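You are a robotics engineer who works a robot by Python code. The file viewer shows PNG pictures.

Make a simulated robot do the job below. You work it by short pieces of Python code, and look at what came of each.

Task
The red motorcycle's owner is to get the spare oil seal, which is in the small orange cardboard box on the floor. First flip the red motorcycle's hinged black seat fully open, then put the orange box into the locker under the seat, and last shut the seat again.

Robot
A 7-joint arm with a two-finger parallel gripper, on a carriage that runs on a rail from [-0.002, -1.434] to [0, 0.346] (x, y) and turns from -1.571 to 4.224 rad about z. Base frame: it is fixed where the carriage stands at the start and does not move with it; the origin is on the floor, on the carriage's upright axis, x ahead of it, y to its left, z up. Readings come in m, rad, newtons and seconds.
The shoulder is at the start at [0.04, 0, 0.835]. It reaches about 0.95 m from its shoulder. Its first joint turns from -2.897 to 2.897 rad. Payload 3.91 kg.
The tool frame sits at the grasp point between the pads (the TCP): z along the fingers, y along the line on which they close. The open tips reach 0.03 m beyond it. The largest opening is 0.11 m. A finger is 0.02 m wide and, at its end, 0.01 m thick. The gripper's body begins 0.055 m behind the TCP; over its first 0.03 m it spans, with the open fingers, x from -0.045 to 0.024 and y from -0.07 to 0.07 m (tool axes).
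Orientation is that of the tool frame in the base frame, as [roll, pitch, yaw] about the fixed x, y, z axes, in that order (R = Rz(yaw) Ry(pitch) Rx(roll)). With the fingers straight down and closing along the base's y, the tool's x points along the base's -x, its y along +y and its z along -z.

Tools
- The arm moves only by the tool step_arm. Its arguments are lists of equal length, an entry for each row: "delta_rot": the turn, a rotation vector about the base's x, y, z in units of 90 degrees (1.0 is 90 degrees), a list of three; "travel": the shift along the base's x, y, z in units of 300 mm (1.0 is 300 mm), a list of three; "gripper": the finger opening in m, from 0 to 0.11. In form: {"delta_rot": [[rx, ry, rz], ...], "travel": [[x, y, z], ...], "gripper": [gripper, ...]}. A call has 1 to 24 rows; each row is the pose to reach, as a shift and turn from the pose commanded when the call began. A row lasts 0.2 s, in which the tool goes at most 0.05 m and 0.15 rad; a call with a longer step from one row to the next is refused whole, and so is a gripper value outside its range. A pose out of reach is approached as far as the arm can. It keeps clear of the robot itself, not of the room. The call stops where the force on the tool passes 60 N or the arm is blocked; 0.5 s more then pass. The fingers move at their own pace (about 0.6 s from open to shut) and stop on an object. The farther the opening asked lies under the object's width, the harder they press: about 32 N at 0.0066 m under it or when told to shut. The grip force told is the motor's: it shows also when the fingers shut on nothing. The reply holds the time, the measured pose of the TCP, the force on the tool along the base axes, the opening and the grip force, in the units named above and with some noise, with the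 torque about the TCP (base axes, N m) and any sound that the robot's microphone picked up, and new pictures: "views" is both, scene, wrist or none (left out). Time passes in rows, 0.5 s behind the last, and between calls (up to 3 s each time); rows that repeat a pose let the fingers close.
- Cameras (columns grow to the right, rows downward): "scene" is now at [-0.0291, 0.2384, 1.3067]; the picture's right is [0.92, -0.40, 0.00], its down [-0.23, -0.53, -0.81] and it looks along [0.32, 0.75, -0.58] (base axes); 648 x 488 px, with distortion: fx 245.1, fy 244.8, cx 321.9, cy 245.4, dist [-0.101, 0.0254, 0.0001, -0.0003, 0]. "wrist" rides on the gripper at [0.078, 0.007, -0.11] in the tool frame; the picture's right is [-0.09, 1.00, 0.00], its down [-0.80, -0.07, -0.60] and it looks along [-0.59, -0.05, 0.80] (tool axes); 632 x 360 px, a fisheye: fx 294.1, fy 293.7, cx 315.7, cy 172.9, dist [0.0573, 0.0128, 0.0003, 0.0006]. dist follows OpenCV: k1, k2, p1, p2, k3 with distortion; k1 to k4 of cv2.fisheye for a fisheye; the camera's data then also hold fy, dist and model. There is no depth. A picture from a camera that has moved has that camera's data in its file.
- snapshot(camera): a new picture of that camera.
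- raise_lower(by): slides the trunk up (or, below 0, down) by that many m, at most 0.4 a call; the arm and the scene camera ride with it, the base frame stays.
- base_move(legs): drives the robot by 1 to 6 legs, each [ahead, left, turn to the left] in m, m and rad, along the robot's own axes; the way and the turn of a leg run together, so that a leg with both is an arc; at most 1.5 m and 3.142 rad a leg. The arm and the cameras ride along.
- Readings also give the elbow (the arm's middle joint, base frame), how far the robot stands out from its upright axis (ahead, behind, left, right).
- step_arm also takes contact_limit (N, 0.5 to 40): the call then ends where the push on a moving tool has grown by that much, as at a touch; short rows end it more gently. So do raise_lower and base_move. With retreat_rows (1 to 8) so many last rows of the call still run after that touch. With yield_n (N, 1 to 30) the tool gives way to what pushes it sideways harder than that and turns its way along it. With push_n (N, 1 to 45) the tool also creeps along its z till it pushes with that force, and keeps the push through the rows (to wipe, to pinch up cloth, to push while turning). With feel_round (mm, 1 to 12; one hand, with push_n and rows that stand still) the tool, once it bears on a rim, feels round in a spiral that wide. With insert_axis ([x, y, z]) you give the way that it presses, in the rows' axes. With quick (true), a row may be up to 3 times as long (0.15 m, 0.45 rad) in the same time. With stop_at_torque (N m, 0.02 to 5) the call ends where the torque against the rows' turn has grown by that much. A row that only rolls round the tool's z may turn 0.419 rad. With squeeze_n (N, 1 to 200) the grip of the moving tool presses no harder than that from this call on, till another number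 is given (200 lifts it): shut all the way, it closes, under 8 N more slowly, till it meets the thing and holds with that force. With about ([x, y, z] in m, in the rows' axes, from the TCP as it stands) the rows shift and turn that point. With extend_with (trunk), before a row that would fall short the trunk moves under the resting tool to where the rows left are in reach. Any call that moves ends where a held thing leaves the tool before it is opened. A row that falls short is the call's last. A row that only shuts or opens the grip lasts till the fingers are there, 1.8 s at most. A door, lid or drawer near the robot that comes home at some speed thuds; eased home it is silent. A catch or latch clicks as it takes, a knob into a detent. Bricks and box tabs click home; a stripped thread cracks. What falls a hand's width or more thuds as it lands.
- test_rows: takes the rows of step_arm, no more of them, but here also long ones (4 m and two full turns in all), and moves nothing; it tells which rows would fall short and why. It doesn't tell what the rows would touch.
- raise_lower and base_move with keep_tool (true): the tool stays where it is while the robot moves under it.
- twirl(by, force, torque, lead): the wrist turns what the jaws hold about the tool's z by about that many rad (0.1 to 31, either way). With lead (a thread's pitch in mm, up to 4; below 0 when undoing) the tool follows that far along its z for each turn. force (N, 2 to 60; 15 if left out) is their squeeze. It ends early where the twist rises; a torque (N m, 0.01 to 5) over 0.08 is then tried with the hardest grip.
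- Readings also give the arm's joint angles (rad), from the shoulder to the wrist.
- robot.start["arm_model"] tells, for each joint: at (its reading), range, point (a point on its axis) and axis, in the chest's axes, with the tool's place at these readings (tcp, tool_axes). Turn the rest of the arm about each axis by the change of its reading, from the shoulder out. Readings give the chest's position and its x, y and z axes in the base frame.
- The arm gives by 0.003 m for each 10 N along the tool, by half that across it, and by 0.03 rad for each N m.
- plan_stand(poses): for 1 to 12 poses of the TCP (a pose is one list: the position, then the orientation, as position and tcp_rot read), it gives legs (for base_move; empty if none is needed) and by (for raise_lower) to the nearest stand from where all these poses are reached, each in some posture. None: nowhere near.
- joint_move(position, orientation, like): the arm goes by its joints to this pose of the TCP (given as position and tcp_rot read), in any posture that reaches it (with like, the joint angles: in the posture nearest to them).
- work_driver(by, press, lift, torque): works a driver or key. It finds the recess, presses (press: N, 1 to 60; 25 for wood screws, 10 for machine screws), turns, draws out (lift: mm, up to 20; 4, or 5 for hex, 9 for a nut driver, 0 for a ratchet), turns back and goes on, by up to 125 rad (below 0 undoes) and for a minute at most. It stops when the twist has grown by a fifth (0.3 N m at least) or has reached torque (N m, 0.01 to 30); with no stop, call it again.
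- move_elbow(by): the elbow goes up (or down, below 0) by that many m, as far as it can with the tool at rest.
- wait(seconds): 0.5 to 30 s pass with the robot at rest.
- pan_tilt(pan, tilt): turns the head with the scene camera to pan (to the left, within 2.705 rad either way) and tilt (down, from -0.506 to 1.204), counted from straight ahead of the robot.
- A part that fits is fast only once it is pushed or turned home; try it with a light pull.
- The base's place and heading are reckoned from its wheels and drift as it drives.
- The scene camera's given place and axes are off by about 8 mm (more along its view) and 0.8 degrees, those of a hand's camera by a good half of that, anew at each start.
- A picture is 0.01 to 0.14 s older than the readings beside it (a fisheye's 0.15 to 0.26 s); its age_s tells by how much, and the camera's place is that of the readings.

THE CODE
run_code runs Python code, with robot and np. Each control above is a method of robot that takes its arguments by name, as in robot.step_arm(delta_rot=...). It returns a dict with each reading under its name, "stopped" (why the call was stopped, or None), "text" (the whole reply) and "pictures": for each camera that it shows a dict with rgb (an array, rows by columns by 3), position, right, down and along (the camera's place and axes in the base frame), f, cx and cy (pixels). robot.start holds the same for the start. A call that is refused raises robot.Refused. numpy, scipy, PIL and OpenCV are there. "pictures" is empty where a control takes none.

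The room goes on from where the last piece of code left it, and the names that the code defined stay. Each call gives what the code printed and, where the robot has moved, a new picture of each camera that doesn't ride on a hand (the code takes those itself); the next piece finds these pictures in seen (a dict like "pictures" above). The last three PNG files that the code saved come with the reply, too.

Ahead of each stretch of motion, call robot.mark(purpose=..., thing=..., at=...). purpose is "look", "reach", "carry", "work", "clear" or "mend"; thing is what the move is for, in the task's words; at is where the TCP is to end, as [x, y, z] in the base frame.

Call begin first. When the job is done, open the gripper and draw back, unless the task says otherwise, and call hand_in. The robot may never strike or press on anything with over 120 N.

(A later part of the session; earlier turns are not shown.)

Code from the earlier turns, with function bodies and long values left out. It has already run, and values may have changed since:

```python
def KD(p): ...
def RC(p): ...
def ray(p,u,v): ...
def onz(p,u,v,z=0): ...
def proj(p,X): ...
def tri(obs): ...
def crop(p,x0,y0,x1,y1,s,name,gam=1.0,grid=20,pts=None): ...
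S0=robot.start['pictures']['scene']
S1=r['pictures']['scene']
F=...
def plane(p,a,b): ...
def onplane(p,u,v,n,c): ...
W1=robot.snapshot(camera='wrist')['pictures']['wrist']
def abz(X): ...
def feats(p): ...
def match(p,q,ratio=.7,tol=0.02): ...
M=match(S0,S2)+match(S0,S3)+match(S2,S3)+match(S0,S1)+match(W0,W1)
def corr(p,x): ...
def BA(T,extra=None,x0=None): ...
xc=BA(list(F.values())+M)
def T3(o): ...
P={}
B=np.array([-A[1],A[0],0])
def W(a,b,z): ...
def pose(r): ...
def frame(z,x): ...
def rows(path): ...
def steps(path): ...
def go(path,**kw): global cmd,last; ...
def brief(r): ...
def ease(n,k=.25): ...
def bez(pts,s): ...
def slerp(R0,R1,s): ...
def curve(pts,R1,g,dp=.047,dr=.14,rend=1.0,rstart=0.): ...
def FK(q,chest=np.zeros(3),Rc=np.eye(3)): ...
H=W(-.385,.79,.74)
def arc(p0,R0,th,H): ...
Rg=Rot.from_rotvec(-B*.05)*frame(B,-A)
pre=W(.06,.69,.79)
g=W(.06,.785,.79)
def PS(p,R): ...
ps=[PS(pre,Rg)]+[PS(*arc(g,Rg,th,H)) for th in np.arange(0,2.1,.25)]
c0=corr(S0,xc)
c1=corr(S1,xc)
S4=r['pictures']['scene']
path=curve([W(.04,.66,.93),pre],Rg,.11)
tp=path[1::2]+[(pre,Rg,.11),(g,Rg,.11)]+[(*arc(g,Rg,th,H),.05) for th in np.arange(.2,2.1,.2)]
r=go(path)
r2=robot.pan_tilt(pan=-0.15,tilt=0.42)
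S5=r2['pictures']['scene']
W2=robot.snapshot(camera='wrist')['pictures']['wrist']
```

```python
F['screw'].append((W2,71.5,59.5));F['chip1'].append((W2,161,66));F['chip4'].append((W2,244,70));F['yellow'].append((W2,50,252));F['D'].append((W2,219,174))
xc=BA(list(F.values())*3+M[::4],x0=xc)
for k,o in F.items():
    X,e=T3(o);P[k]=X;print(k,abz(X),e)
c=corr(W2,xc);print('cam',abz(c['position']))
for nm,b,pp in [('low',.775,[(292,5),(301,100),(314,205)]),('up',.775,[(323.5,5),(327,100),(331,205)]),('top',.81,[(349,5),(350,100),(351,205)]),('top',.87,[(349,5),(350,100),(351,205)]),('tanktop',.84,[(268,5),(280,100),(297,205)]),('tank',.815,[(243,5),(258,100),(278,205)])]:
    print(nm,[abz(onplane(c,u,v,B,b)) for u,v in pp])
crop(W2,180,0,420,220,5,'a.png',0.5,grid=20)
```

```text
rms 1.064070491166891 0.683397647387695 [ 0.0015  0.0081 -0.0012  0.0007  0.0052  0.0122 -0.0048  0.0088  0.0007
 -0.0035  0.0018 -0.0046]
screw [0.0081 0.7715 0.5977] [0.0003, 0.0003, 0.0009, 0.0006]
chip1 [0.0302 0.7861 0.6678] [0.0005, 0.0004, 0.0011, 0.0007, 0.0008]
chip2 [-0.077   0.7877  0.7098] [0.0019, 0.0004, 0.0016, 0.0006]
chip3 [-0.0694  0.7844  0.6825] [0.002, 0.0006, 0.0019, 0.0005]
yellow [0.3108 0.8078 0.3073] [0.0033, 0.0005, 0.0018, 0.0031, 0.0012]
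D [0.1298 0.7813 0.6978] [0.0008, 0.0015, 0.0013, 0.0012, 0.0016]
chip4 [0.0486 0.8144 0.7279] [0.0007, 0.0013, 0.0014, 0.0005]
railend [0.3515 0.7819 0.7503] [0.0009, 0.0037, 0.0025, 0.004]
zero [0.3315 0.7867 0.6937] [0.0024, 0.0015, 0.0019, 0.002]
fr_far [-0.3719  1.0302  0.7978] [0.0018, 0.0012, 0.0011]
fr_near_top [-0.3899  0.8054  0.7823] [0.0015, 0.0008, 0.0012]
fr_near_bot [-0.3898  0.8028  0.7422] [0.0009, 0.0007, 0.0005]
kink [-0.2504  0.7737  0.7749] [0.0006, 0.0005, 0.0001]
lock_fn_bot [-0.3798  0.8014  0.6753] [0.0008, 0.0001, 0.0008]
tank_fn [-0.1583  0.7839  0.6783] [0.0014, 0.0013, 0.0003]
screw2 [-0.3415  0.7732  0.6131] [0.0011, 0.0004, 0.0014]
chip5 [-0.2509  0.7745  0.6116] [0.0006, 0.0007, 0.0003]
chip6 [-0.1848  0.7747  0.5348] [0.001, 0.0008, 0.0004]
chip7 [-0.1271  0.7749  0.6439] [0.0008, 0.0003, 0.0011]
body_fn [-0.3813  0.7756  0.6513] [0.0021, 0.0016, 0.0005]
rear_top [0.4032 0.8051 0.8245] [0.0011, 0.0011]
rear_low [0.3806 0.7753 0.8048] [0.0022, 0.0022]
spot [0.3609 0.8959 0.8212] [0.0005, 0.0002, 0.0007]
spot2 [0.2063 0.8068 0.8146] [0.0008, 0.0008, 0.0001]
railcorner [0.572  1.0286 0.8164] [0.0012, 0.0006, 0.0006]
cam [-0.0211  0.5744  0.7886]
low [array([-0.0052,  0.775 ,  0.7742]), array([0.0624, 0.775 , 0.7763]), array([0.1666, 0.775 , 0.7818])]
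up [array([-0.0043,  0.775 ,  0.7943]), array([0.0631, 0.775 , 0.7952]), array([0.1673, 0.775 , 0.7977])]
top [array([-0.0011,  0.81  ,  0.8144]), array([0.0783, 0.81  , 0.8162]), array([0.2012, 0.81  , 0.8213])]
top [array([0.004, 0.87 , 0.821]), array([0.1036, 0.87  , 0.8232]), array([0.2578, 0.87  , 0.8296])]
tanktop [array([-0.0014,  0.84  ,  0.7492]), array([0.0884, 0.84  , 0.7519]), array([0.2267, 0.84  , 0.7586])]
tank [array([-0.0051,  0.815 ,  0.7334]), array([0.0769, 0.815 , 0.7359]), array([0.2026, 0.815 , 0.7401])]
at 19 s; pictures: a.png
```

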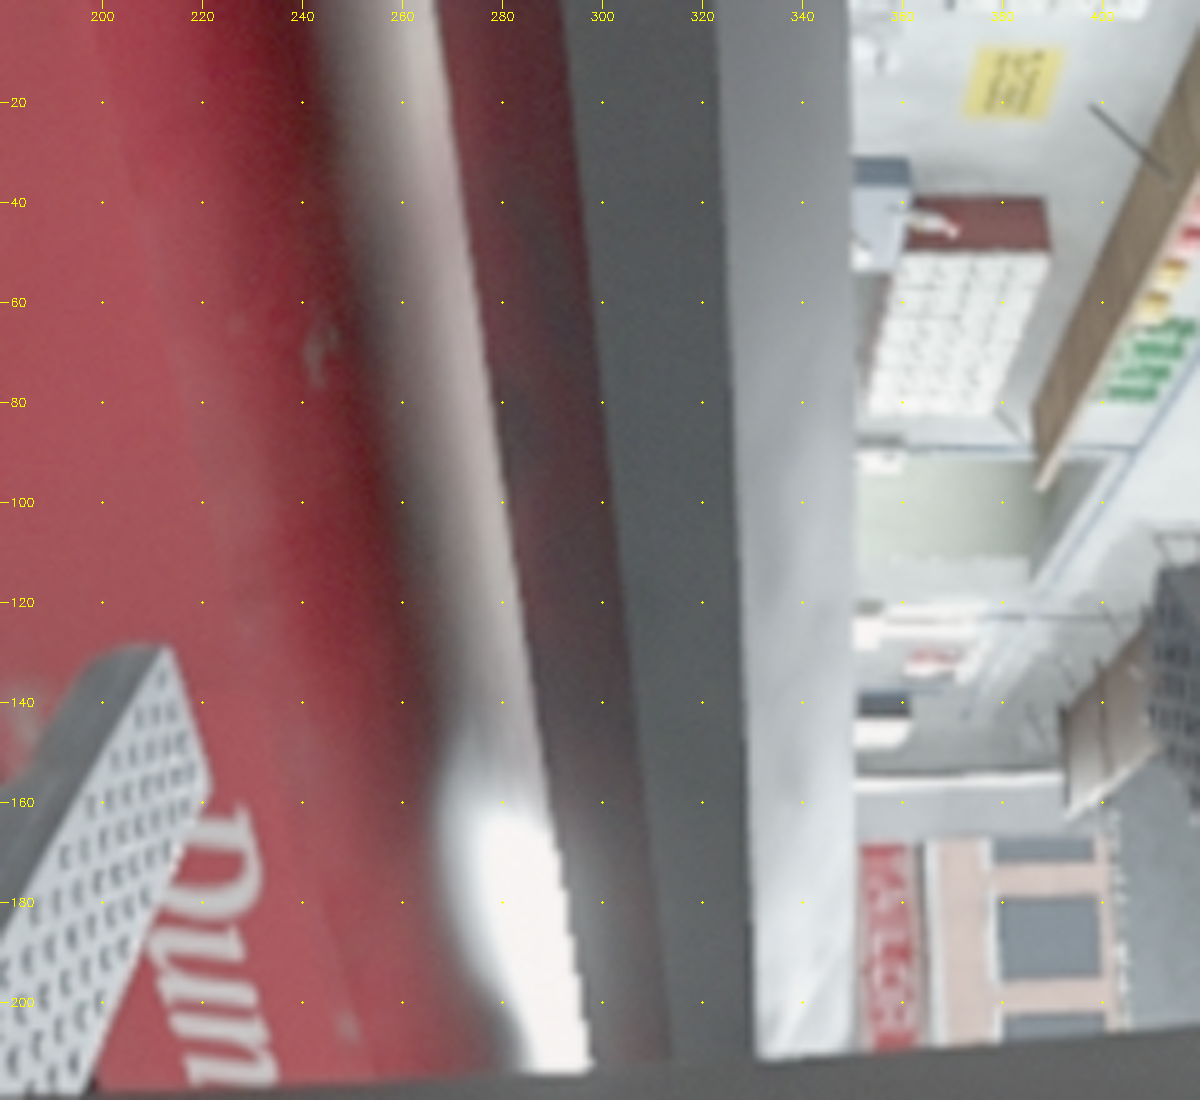

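```python
g=W(.06,.796,.797)
robot.mark(purpose='reach',thing='black seat',at=g.tolist())
path=curve([g],Rg,.066,dp=.03);print(len(path))
r=go(path,views='wrist');brief(r)
W3=r['pictures']['wrist'];crop(W3,0,0,632,360,2,'b.png',0.6,grid=40)
```

```text
5
stopped: stopped in row 5: the force on the tool passed its limit at 76 N (the readings are from after the stop); the commanded pose is now the measured one t 20.8 pos [0.5864 0.5134 0.7958] abz [0.0604 0.777  0.7958] F [0.5, 0.2, -1.2] Fabz [ 0.2177  0.4925 -1.2   ] M [-0.01, 0.0, -0.06] grip 0.0664 0.3 q [0.763, 0.637, -0.168, 2.149, 2.33, 1.386, -1.288] elbow [0.2829, 0.3994, 1.121] err [0. 0. 0.] [0. 0. 0.]
at 21 s; hardest force stop 76 N; pictures: scene, b.png
```

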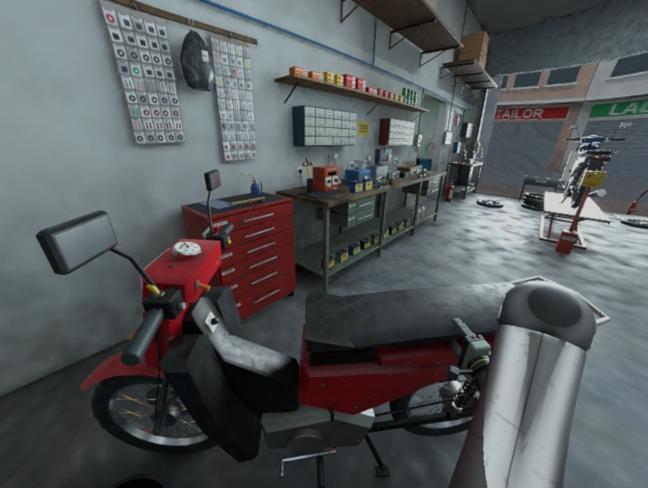

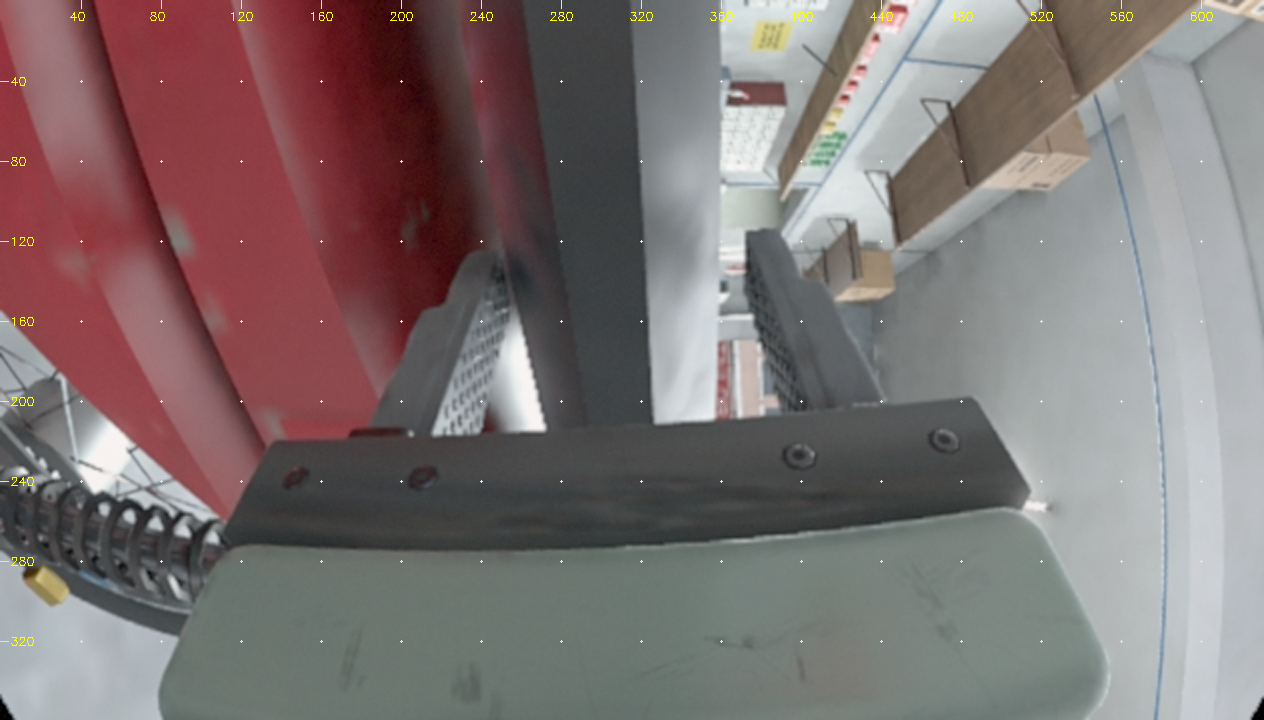

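```python
print(r['text'])
crop(W3,170,0,420,220,5,'a.png',0.5,grid=20)
c2=corr(W2,xc);c3=corr(W3,xc)
def edge(p,v,u0,u1,ch=None):
    im=p['rgb'][v-1:v+2,u0-1:u1+2].astype(float).mean(0); gr=np.linalg.norm(im[2:]-im[:-2],axis=1); i=gr.argmax()
    d=0 if i in(0,len(gr)-1) else .5*(gr[i-1]-gr[i+1])/(gr[i-1]-2*gr[i]+gr[i+1])
    return (u0+i+d,v)
for nm,a2,a3 in [('low',[(292,5),(314,205)],[(260,5),(272,100),(293,205)]),('up',[(323,5),(331,205)],[(314,5),(320,100),(326,205)]),('top',[(349,5),(351,205)],[(359,5),(359,100),(357,205)]),('band',[(268,5),(297,205)],[(229,5),(245,100),(271,205)])]:
    e2=[edge(W2,v,u-4,u+4) for u,v in a2];e3=[edge(W3,v,u-4,u+4) for u,v in a3]
    n,cc=plane(c2,*e2);print(nm,np.round(e2,1).tolist(),np.round(e3,1).tolist(),[abz(onplane(c3,*q,n,cc)) for q in e3],[abz(onplane(c3,*q,B,.775)) for q in e3])
print(T3([(W2,244,70),(W3,204,116)]),abz(T3([(W2,244,70),(W3,204,116)])[0]))
```

```text
t: 20.8
position: [0.5864, 0.5134, 0.7958]
tcp_rot: [1.572, 0.047, 2.368]
ft_force: [0.5, 0.2, -1.2]
moment: [-0.01, 0.0, -0.06]
grip_width: 0.0664
gripper_force: 0.3
joint angles: [0.763, 0.637, -0.168, 2.149, 2.33, 1.386, -1.288]
elbow: [0.2829, 0.3994, 1.121]
joints allow a turn about the tool's z of: [5.934, -2.443]
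trunk travel left (down, up): [-0.28, 0.31]
robot x, y, heading: [-0.0011, 0.3403, 0.896]
stands out: [0.532, 1.626, 0.243, 1.329]
chest position: [-0.0001, 0.3407, 0.8361]
chest axes: [[0.624, 0.7814, 0.0], [-0.7814, 0.624, 0.0], [0.0001, 0.0, 1.0]]
head pan, tilt: [-0.15, 0.421]
stops so far: 1, the hardest at 76 N
stopped in row 5: the force on the tool passed its limit at 76 N (the readings are from after the stop); the commanded pose is now the measured one
low [[292.3, 5.0], [313.8, 205.0]] [[261.6, 5.0], [275.5, 100.0], [293.0, 205.0]] [array([-0.0132,  0.7953,  0.7726]), array([0.0312, 0.7951, 0.7745]), array([0.1006, 0.7965, 0.7773])] [array([-0.0146,  0.775 ,  0.7761]), array([0.023 , 0.775 , 0.7776]), array([0.0807, 0.775 , 0.7802])]
up [[322.9, 5.0], [330.8, 205.0]] [[315.1, 5.0], [320.4, 100.0], [326.3, 205.0]] [array([-0.0095,  0.8245,  0.795 ]), array([0.0444, 0.8246, 0.7961]), array([0.1426, 0.8407, 0.7986])] [array([-0.0134,  0.775 ,  0.795 ]), array([0.0239, 0.775 , 0.7958]), array([0.0814, 0.775 , 0.7973])]
top [[349.5, 5.0], [349.4, 205.0]] [[359.9, 5.0], [359.8, 100.0], [357.1, 205.0]] [array([-0.0138,  0.7672,  0.8098]), array([0.0208, 0.7666, 0.8105]), array([0.0716, 0.7638, 0.8114])] [array([-0.0132,  0.775 ,  0.8109]), array([0.0243, 0.775 , 0.8118]), array([0.0821, 0.775 , 0.8133])]
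band [[266.8, 5.0], [296.7, 205.0]] [[227.8, 5.0], [246.2, 100.0], [269.9, 205.0]] [array([-0.0132,  0.8221,  0.7504]), array([0.0416, 0.8232, 0.7527]), array([0.1248, 0.8232, 0.7564])] [array([-0.0159,  0.775 ,  0.7637]), array([0.0223, 0.775 , 0.7655]), array([0.0804, 0.775 , 0.7681])]
(array([0.6109, 0.5531, 0.725 ]), [0.0007, 0.0007]) [0.0502 0.8225 0.725 ]
at 21 s; pictures: a.png
```

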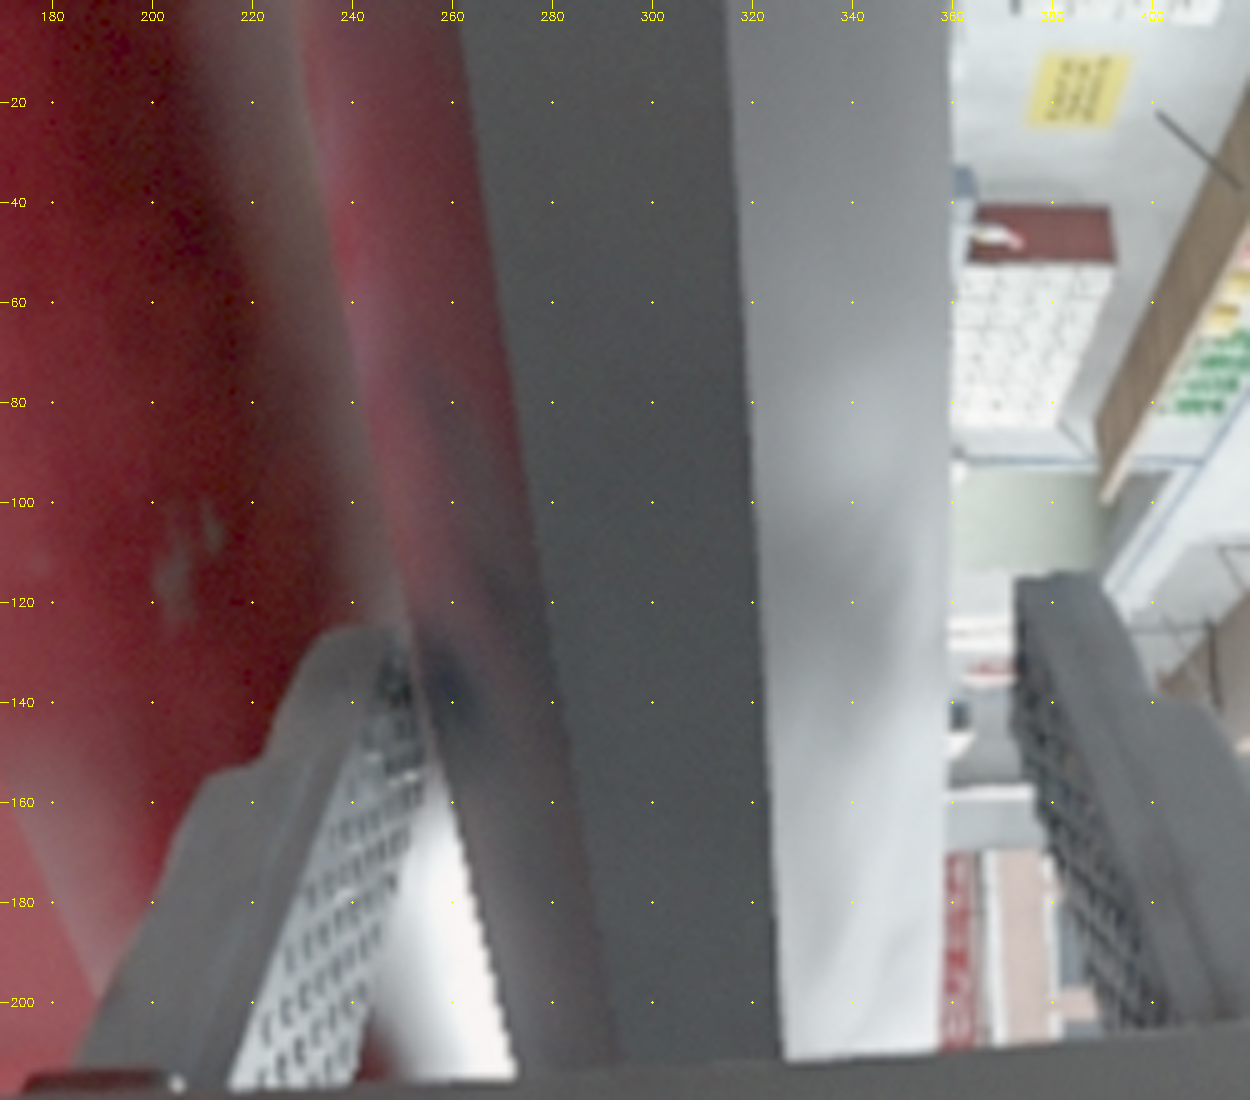

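```python
H=W(-.375,.79,.745)
g=W(.06,.777,.7965)
path=[(*arc(g,Rg,th,H),.046) for th in [0.01,.03,.05,.07]]
robot.mark(purpose='work',thing='black seat',at=arc(g,Rg,1.6,H)[0].tolist())
r=go(path,contact_limit=32,views='wrist');brief(r);print(r['text'].split('\n')[-1])
W4=r['pictures']['wrist'];crop(W4,0,0,632,360,2,'b.png',0.6,grid=40)
```

```text
stopped: stopped in row 3: the force on the tool changed by as much as was asked; the commanded pose now lies on the row's line, as far along as the tool got t 22.2 pos [0.5864 0.5152 0.7933] abz [0.0592 0.7783 0.7933] F [6.3, 1.0, -3.6] Fabz [ 3.8058  5.1191 -3.6   ] M [-0.21, 0.32, -0.19] grip 0.0601 32.5 q [0.75, 0.623, -0.176, 2.154, 2.328, 1.34, -1.281] elbow [0.2774, 0.4039, 1.1219] err [0. 0. 0.] [0. 0. 0.]
stopped in row 3: the force on the tool changed by as much as was asked; the commanded pose now lies on the row's line, as far along as the tool got
at 22 s; pictures: scene, b.png
```

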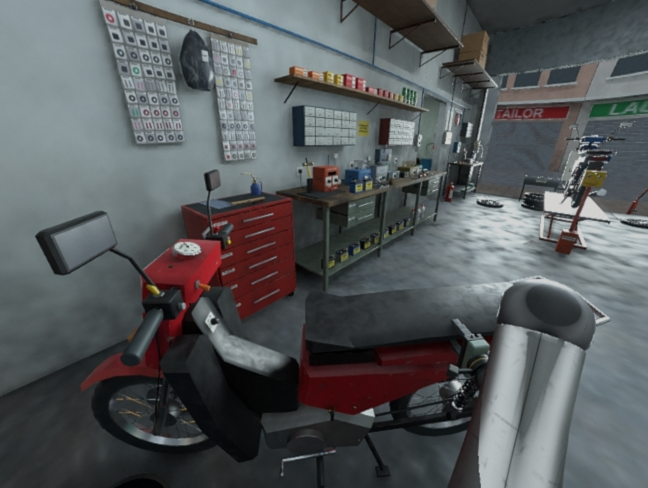

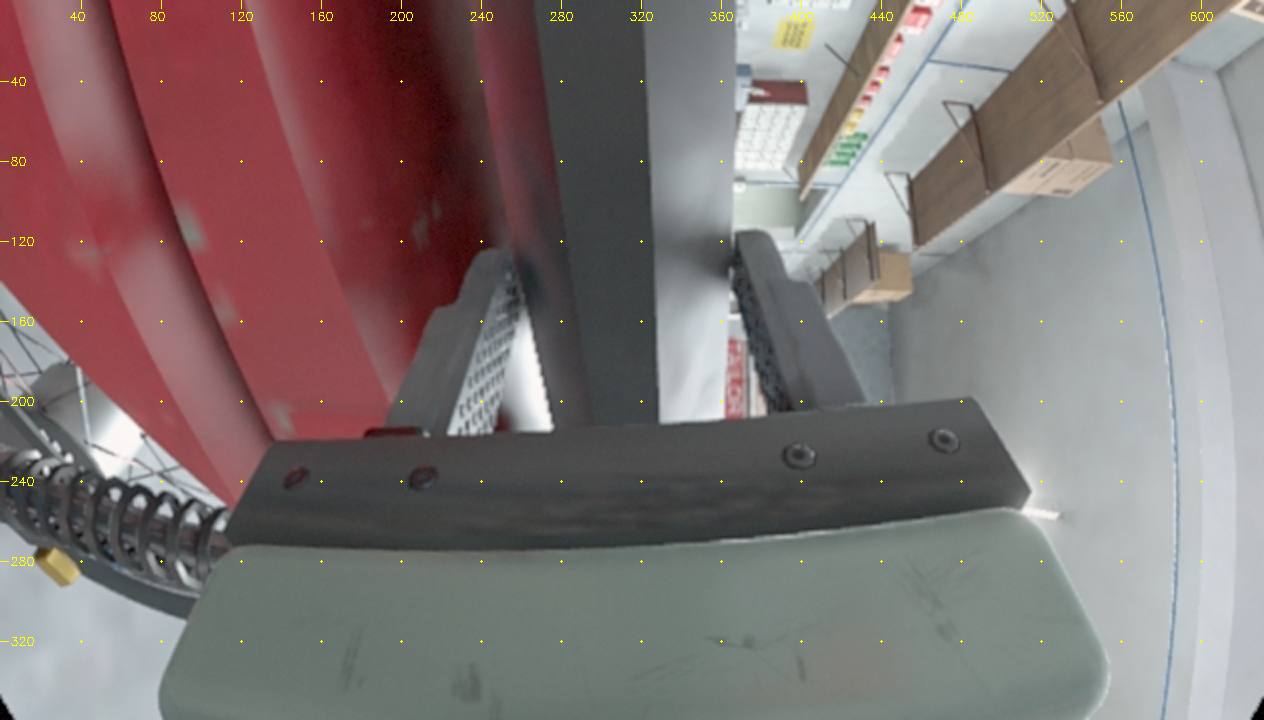

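```python
p,R=pose(r);c4=corr(W4,xc)
w=r['grip_width']/2
tips=[p+R.apply([x,y,z]) for x in(-.01,.01) for y in(-w,w) for z in(.03,0)]
print([abz(t) for t in tips]);print(proj(c4,tips));print(proj(W4,tips))
crop(W4,190,70,400,220,7,'a.png',0.5,grid=20,pts=proj(c4,tips))
S6=seen['scene'];crop(S6,420,290,520,390,12,'b.png',0.5,grid=10,pts=proj(corr(S6,xc),tips))
print(r['text'])
```

```text
[array([0.0708, 0.807 , 0.7626]), array([0.0707, 0.7771, 0.7638]), array([0.0678, 0.8095, 0.8226]), array([0.0676, 0.7795, 0.8238]), array([0.0508, 0.8071, 0.7616]), array([0.0507, 0.7771, 0.7628]), array([0.0478, 0.8096, 0.8215]), array([0.0476, 0.7796, 0.8228])]
[[270.9153 153.2285]
 [264.062  185.7475]
 [373.8938 145.6935]
 [383.879  177.3708]
 [264.9148 122.9182]
 [256.0865 152.5355]
 [374.7192 114.5334]
 [386.1231 142.9712]]
[[266.2805 157.3454]
 [258.05   191.2396]
 [372.0595 149.5876]
 [381.6133 182.8279]
 [259.636  126.4072]
 [249.0958 157.3678]
 [372.617  117.5526]
 [383.5683 147.4283]]
t: 22.2
position: [0.5864, 0.5152, 0.7933]
tcp_rot: [1.612, 0.051, 2.365]
ft_force: [6.3, 1.0, -3.6]
moment: [-0.21, 0.32, -0.19]
grip_width: 0.0601
gripper_force: 32.5
joint angles: [0.75, 0.623, -0.176, 2.154, 2.328, 1.34, -1.281]
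elbow: [0.2774, 0.4039, 1.1219]
joints allow a turn about the tool's z of: [5.934, -2.443]
trunk travel left (down, up): [-0.279, 0.311]
robot x, y, heading: [-0.0011, 0.3403, 0.896]
stands out: [0.535, 1.626, 0.243, 1.329]
chest position: [0.0002, 0.3408, 0.8366]
chest axes: [[0.624, 0.7815, -0.0005], [-0.7815, 0.624, 0.0004], [0.0006, 0.0002, 1.0]]
head pan, tilt: [-0.15, 0.421]
stops so far: 1, the hardest at 76 N
stopped in row 3: the force on the tool changed by as much as was asked; the commanded pose now lies on the row's line, as far along as the tool got
at 22 s; pictures: a.png, b.png
```

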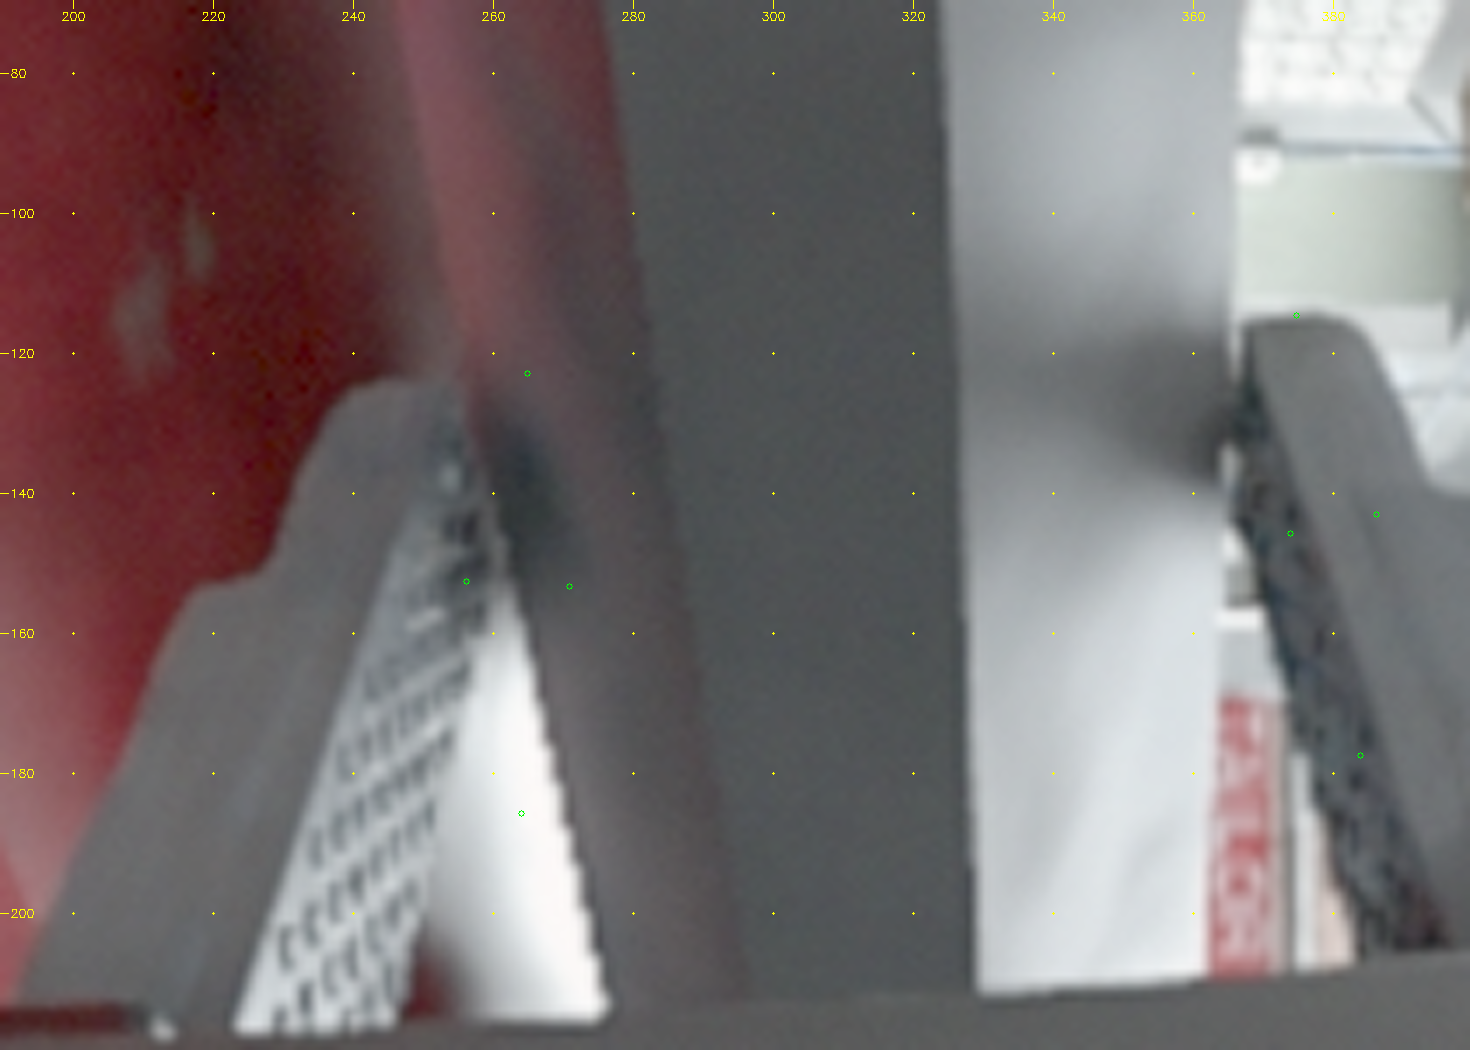

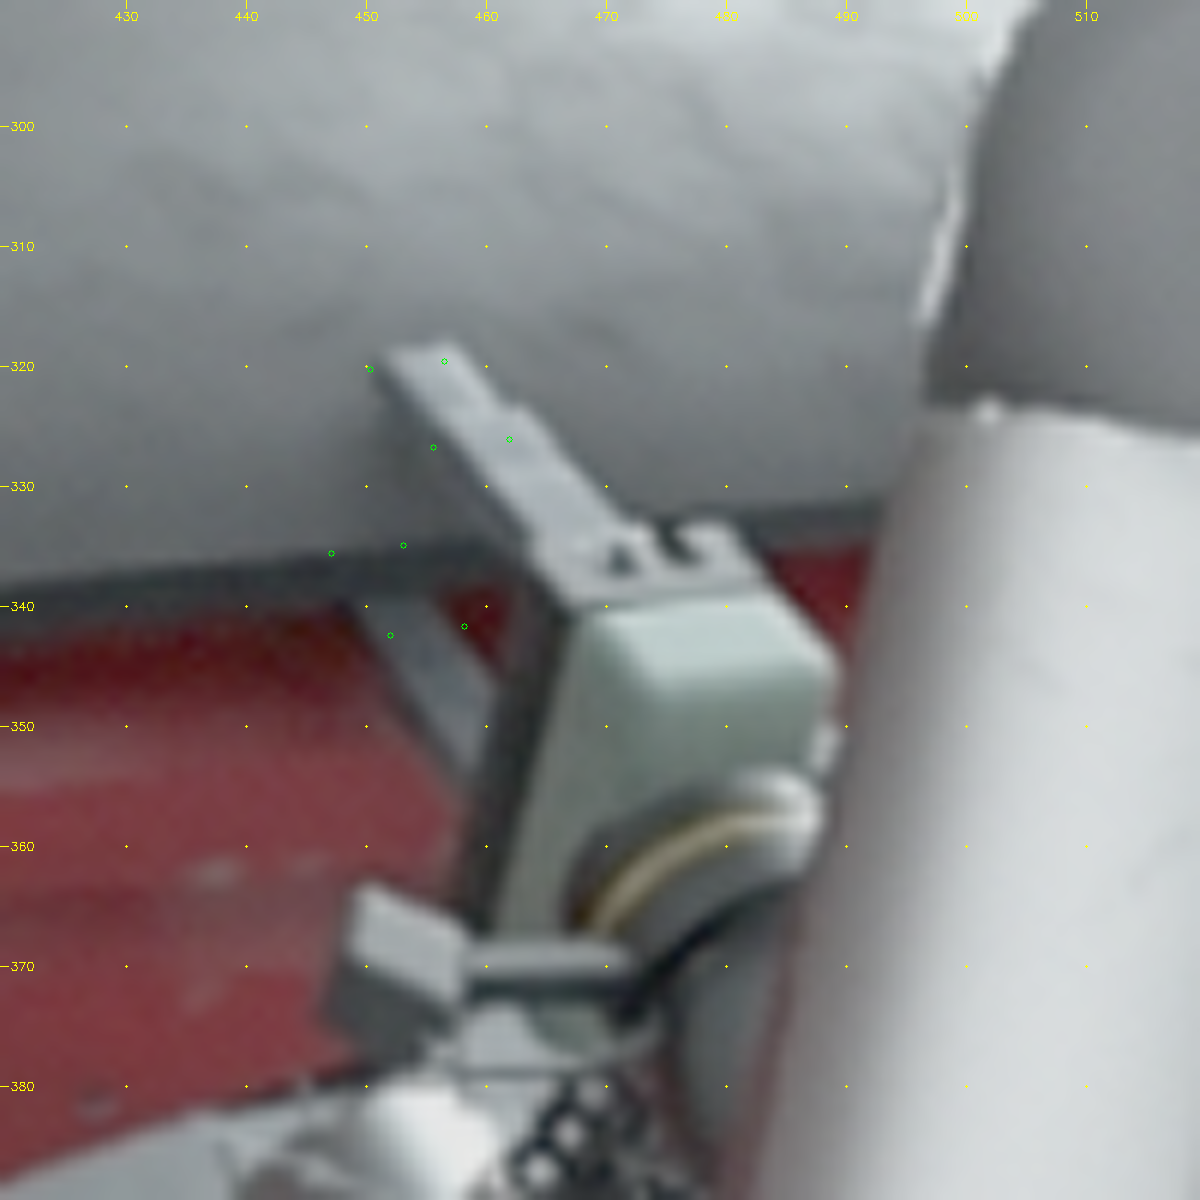

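```python
p4,R4=pose(r)
tipobs=[((.0095,-.0301,.03),(255.5,124.5)),((-.0095,-.0301,.03),(261,154.5)),((.0095,.0301,.03),(367,116)),((-.0095,.0301,.03),(366,146)),
((.0095,-.0551,.03),(213,129)),((-.0095,-.0551,.03),(222,158)),((.0095,.0551,.03),(411,114)),((-.0095,.0551,.03),(409,143))]
TX=np.array([p4+R4.apply(a) for a,b in tipobs]);TU=np.array([b for a,b in tipobs])
def extra(x): return ((proj(corr(W4,x),TX)-TU)*2).ravel().repeat(3)
F['chip4'].append((W3,204,116));F['chip1'].append((W3,88,116));F['yellow'].append((W3,22,292))
xc=BA(list(F.values())*3+M[::4]+match(W2,W3),extra=extra,x0=xc)
print(proj(corr(W4,xc),TX)-TU)
c2=corr(W2,xc);c3=corr(W3,xc);c4=corr(W4,xc)
for nm,a2,a3 in [('low',[(292,5),(314,205)],[(260,5),(272,100),(293,205)]),('up',[(323,5),(331,205)],[(314,5),(320,100),(326,205)]),('top',[(349,5),(351,205)],[(359,5),(359,100),(357,205)]),('band',[(268,5),(297,205)],[(229,5),(245,100),(271,205)])]:
    e2=[edge(W2,v,u-4,u+4) for u,v in a2];e3=[edge(W3,v,u-4,u+4) for u,v in a3]
    n,cc=plane(c2,*e2);print(nm,[abz(onplane(c3,*q,n,cc)) for q in e3],[abz(onplane(c3,*q,B,.775)) for q in e3])
for k,o in F.items():
    X,e=T3(o);P[k]=X;print(k,abz(X),e)
print([abz(onz(corr(W1,xc),u,v,z)) for u,v,z in [(397,0,.775),(320,85,.78),(212,217,.795)]])
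```

```text
rms 3.7385654363850063 3.4166723222990267 [ 0.0038  0.0069 -0.0012 -0.0006  0.0003  0.0085 -0.0027  0.0125  0.0096
  0.0005  0.0013 -0.0033]
[[ 0.3544  1.0084]
 [ 1.2812 -0.1405]
 [-0.6373 -0.1463]
 [ 0.2341 -0.2735]
 [ 0.1762  1.3452]
 [-0.2114  0.157 ]
 [ 0.1204 -0.8855]
 [-0.5884 -0.3192]]
low [array([-0.0135,  0.7893,  0.7789]), array([0.0283, 0.7891, 0.7804]), array([0.0937, 0.7905, 0.7828])] [array([-0.0145,  0.775 ,  0.7812]), array([0.0226, 0.775 , 0.7826]), array([0.0794, 0.775 , 0.7848])]
up [array([-0.0114,  0.7979,  0.8   ]), array([0.0331, 0.798 , 0.8008]), array([0.114 , 0.8113, 0.8025])] [array([-0.0132,  0.775 ,  0.7999]), array([0.0236, 0.775 , 0.8005]), array([0.0803, 0.775 , 0.8017])]
top [array([-0.0114,  0.7931,  0.8183]), array([0.0314, 0.7923, 0.819 ]), array([0.0944, 0.7891, 0.8198])] [array([-0.0129,  0.775 ,  0.8156]), array([0.0241, 0.775 , 0.8163]), array([0.0812, 0.775 , 0.8175])]
band [array([-0.0135,  0.818 ,  0.7573]), array([0.0392, 0.8191, 0.7592]), array([0.1194, 0.8191, 0.7624])] [array([-0.0158,  0.775 ,  0.7691]), array([0.0218, 0.775 , 0.7707]), array([0.0789, 0.775 , 0.7729])]
screw [0.0062 0.7742 0.6037] [0.0011, 0.0015, 0.0009, 0.001]
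chip1 [0.0283 0.7887 0.6741] [0.0005, 0.0003, 0.0012, 0.0009, 0.0009, 0.0027]
chip2 [-0.0786  0.7908  0.7151] [0.0025, 0.0005, 0.0017, 0.001]
chip3 [-0.071   0.7873  0.688 ] [0.0013, 0.0015, 0.002, 0.0007]
yellow [0.3074 0.8121 0.3135] [0.0035, 0.003, 0.0022, 0.0036, 0.0017, 0.0046]
D [0.1277 0.7824 0.7044] [0.0011, 0.0016, 0.0008, 0.0018, 0.0026]
chip4 [0.047  0.8171 0.7332] [0.001, 0.0017, 0.0019, 0.0013, 0.0009]
railend [0.3456 0.7796 0.76  ] [0.0008, 0.0058, 0.001, 0.0055]
zero [0.3259 0.7848 0.7037] [0.0022, 0.0018, 0.0023, 0.0018]
fr_far [-0.3741  1.0292  0.8066] [0.0019, 0.0012, 0.0012]
fr_near_top [-0.3919  0.8051  0.7904] [0.0013, 0.0009, 0.001]
fr_near_bot [-0.3918  0.8026  0.7503] [0.0009, 0.0008, 0.0003]
kink [-0.2526  0.7738  0.7826] [0.0007, 0.0006, 0.0002]
lock_fn_bot [-0.382   0.8014  0.6834] [0.0003, 0.0002, 0.0005]
tank_fn [-0.1606  0.7846  0.6858] [0.0009, 0.001, 0.0003]
screw2 [-0.3437  0.7735  0.621 ] [0.0017, 0.0004, 0.0018]
chip5 [-0.2532  0.7751  0.6193] [0.001, 0.0009, 0.0002]
chip6 [-0.1871  0.7756  0.5424] [0.0009, 0.0008, 0.0001]
chip7 [-0.1294  0.7758  0.6514] [0.0003, 0.0006, 0.0008]
body_fn [-0.3834  0.7757  0.6594] [0.0025, 0.0018, 0.0008]
rear_top [0.4015 0.8066 0.8311] [0.0007, 0.0007]
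rear_low [0.3788 0.7768 0.8113] [0.0018, 0.0018]
spot [0.3589 0.8973 0.8283] [0.0003, 0.0007, 0.0005]
spot2 [0.2042 0.808  0.8217] [0.0006, 0.0006, 0.0002]
railcorner [0.57   1.0305 0.8237] [0.0005, 0.0004, 0.0003]
[array([-0.1002,  0.779 ,  0.775 ]), array([0.0301, 0.7779, 0.78  ]), array([0.2929, 0.7752, 0.795 ])]
at 22 s; pictures: none, as the robot has not moved
```

```python
g=W(.06,.768,.800)
robot.mark(purpose='mend',thing='black seat',at=g.tolist())
path=[(W(.06,.777,.795),Rg,.067),(W(.06,.773,.795),Rg,.067),(W(.06,.768,.796),Rg,.067),(W(.06,.768,.799),Rg,.067),(g,Rg,.067),(g,Rg,.025)]
r=go(path,views='wrist',squeeze_n=15);brief(r)
W5=r['pictures']['wrist'];crop(W5,190,70,400,220,6,'a.png',0.5,grid=20)
```

```text
stopped: None t 25.4 pos [0.5747 0.5042 0.7965] abz [0.0585 0.7623 0.7965] F [-4.6, -5.0, -5.8] Fabz [ 0.206 -6.791 -5.8  ] M [-0.35, 0.58, -0.09] grip 0.05 16.1 q [0.771, 0.611, -0.183, 2.185, 2.311, 1.386, -1.285] elbow [0.269, 0.3953, 1.1244] err [-0.0051 -0.003  -0.0035] [-0.0088  0.017  -0.0054]
at 25 s; pictures: scene, a.png
```

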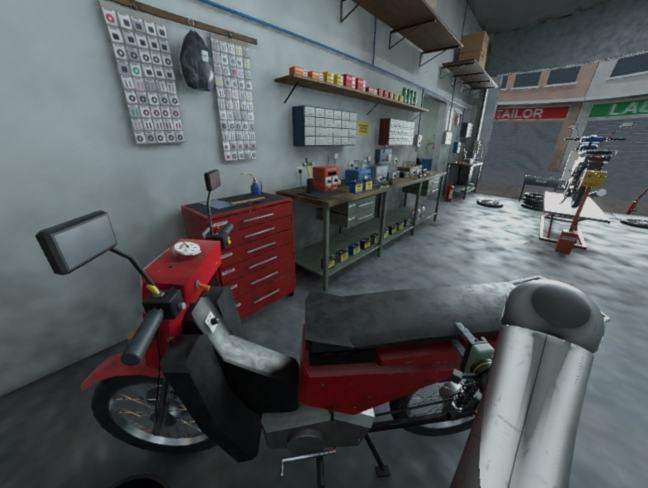

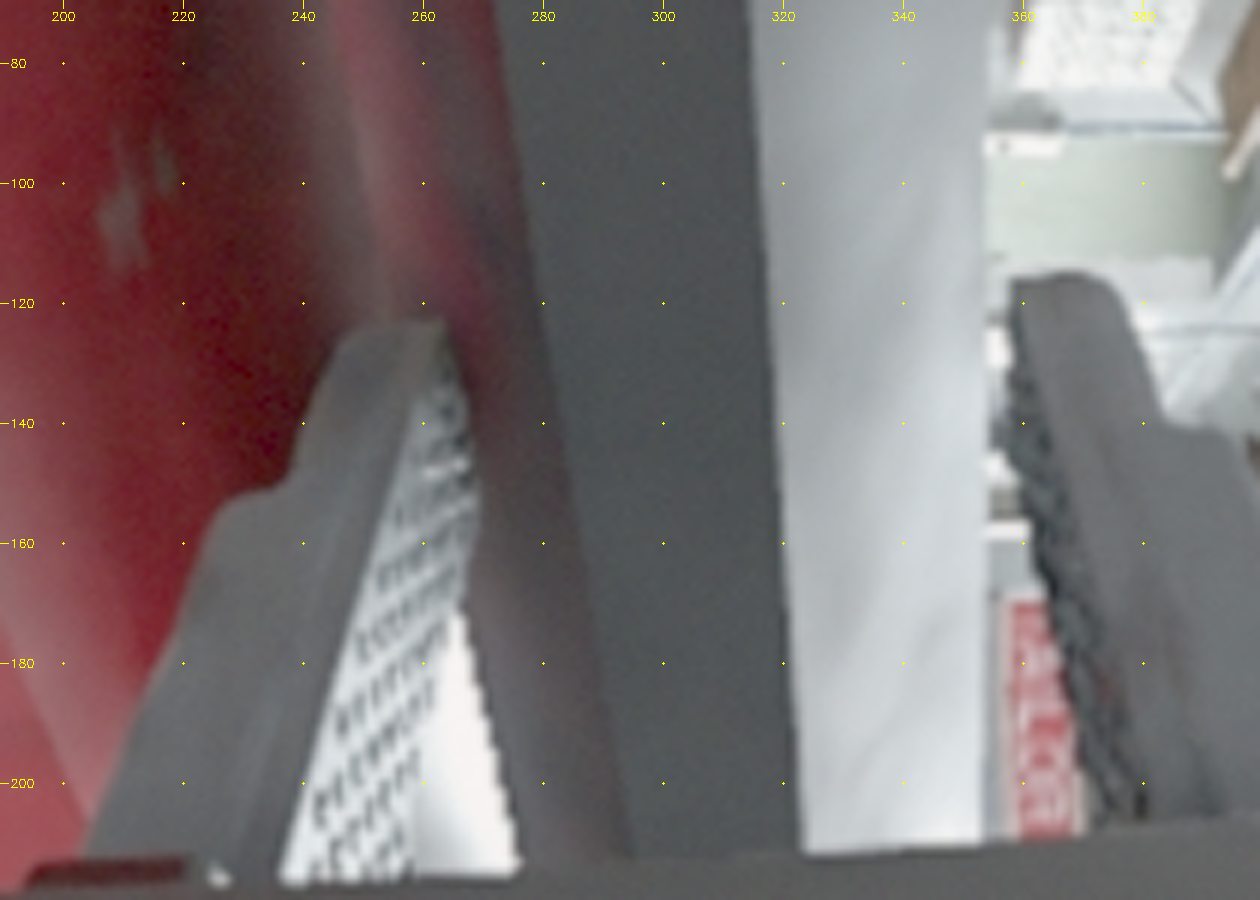

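```python
crop(S4,425,285,545,405,10,'a.png',0.45,grid=10)
ims=[robot.snapshot(camera='scene')['pictures']['scene'] for i in range(4)]
S7=dict(ims[0]);S7['rgb']=np.mean([i['rgb'] for i in ims],0)
crop(S7,285,280,405,380,10,'b.png',0.45,grid=10)
crop(S0,325,245,405,300,16,'c.png',0.35,grid=10)
```

```text
at 25 s; pictures: a.png, b.png, c.png
```

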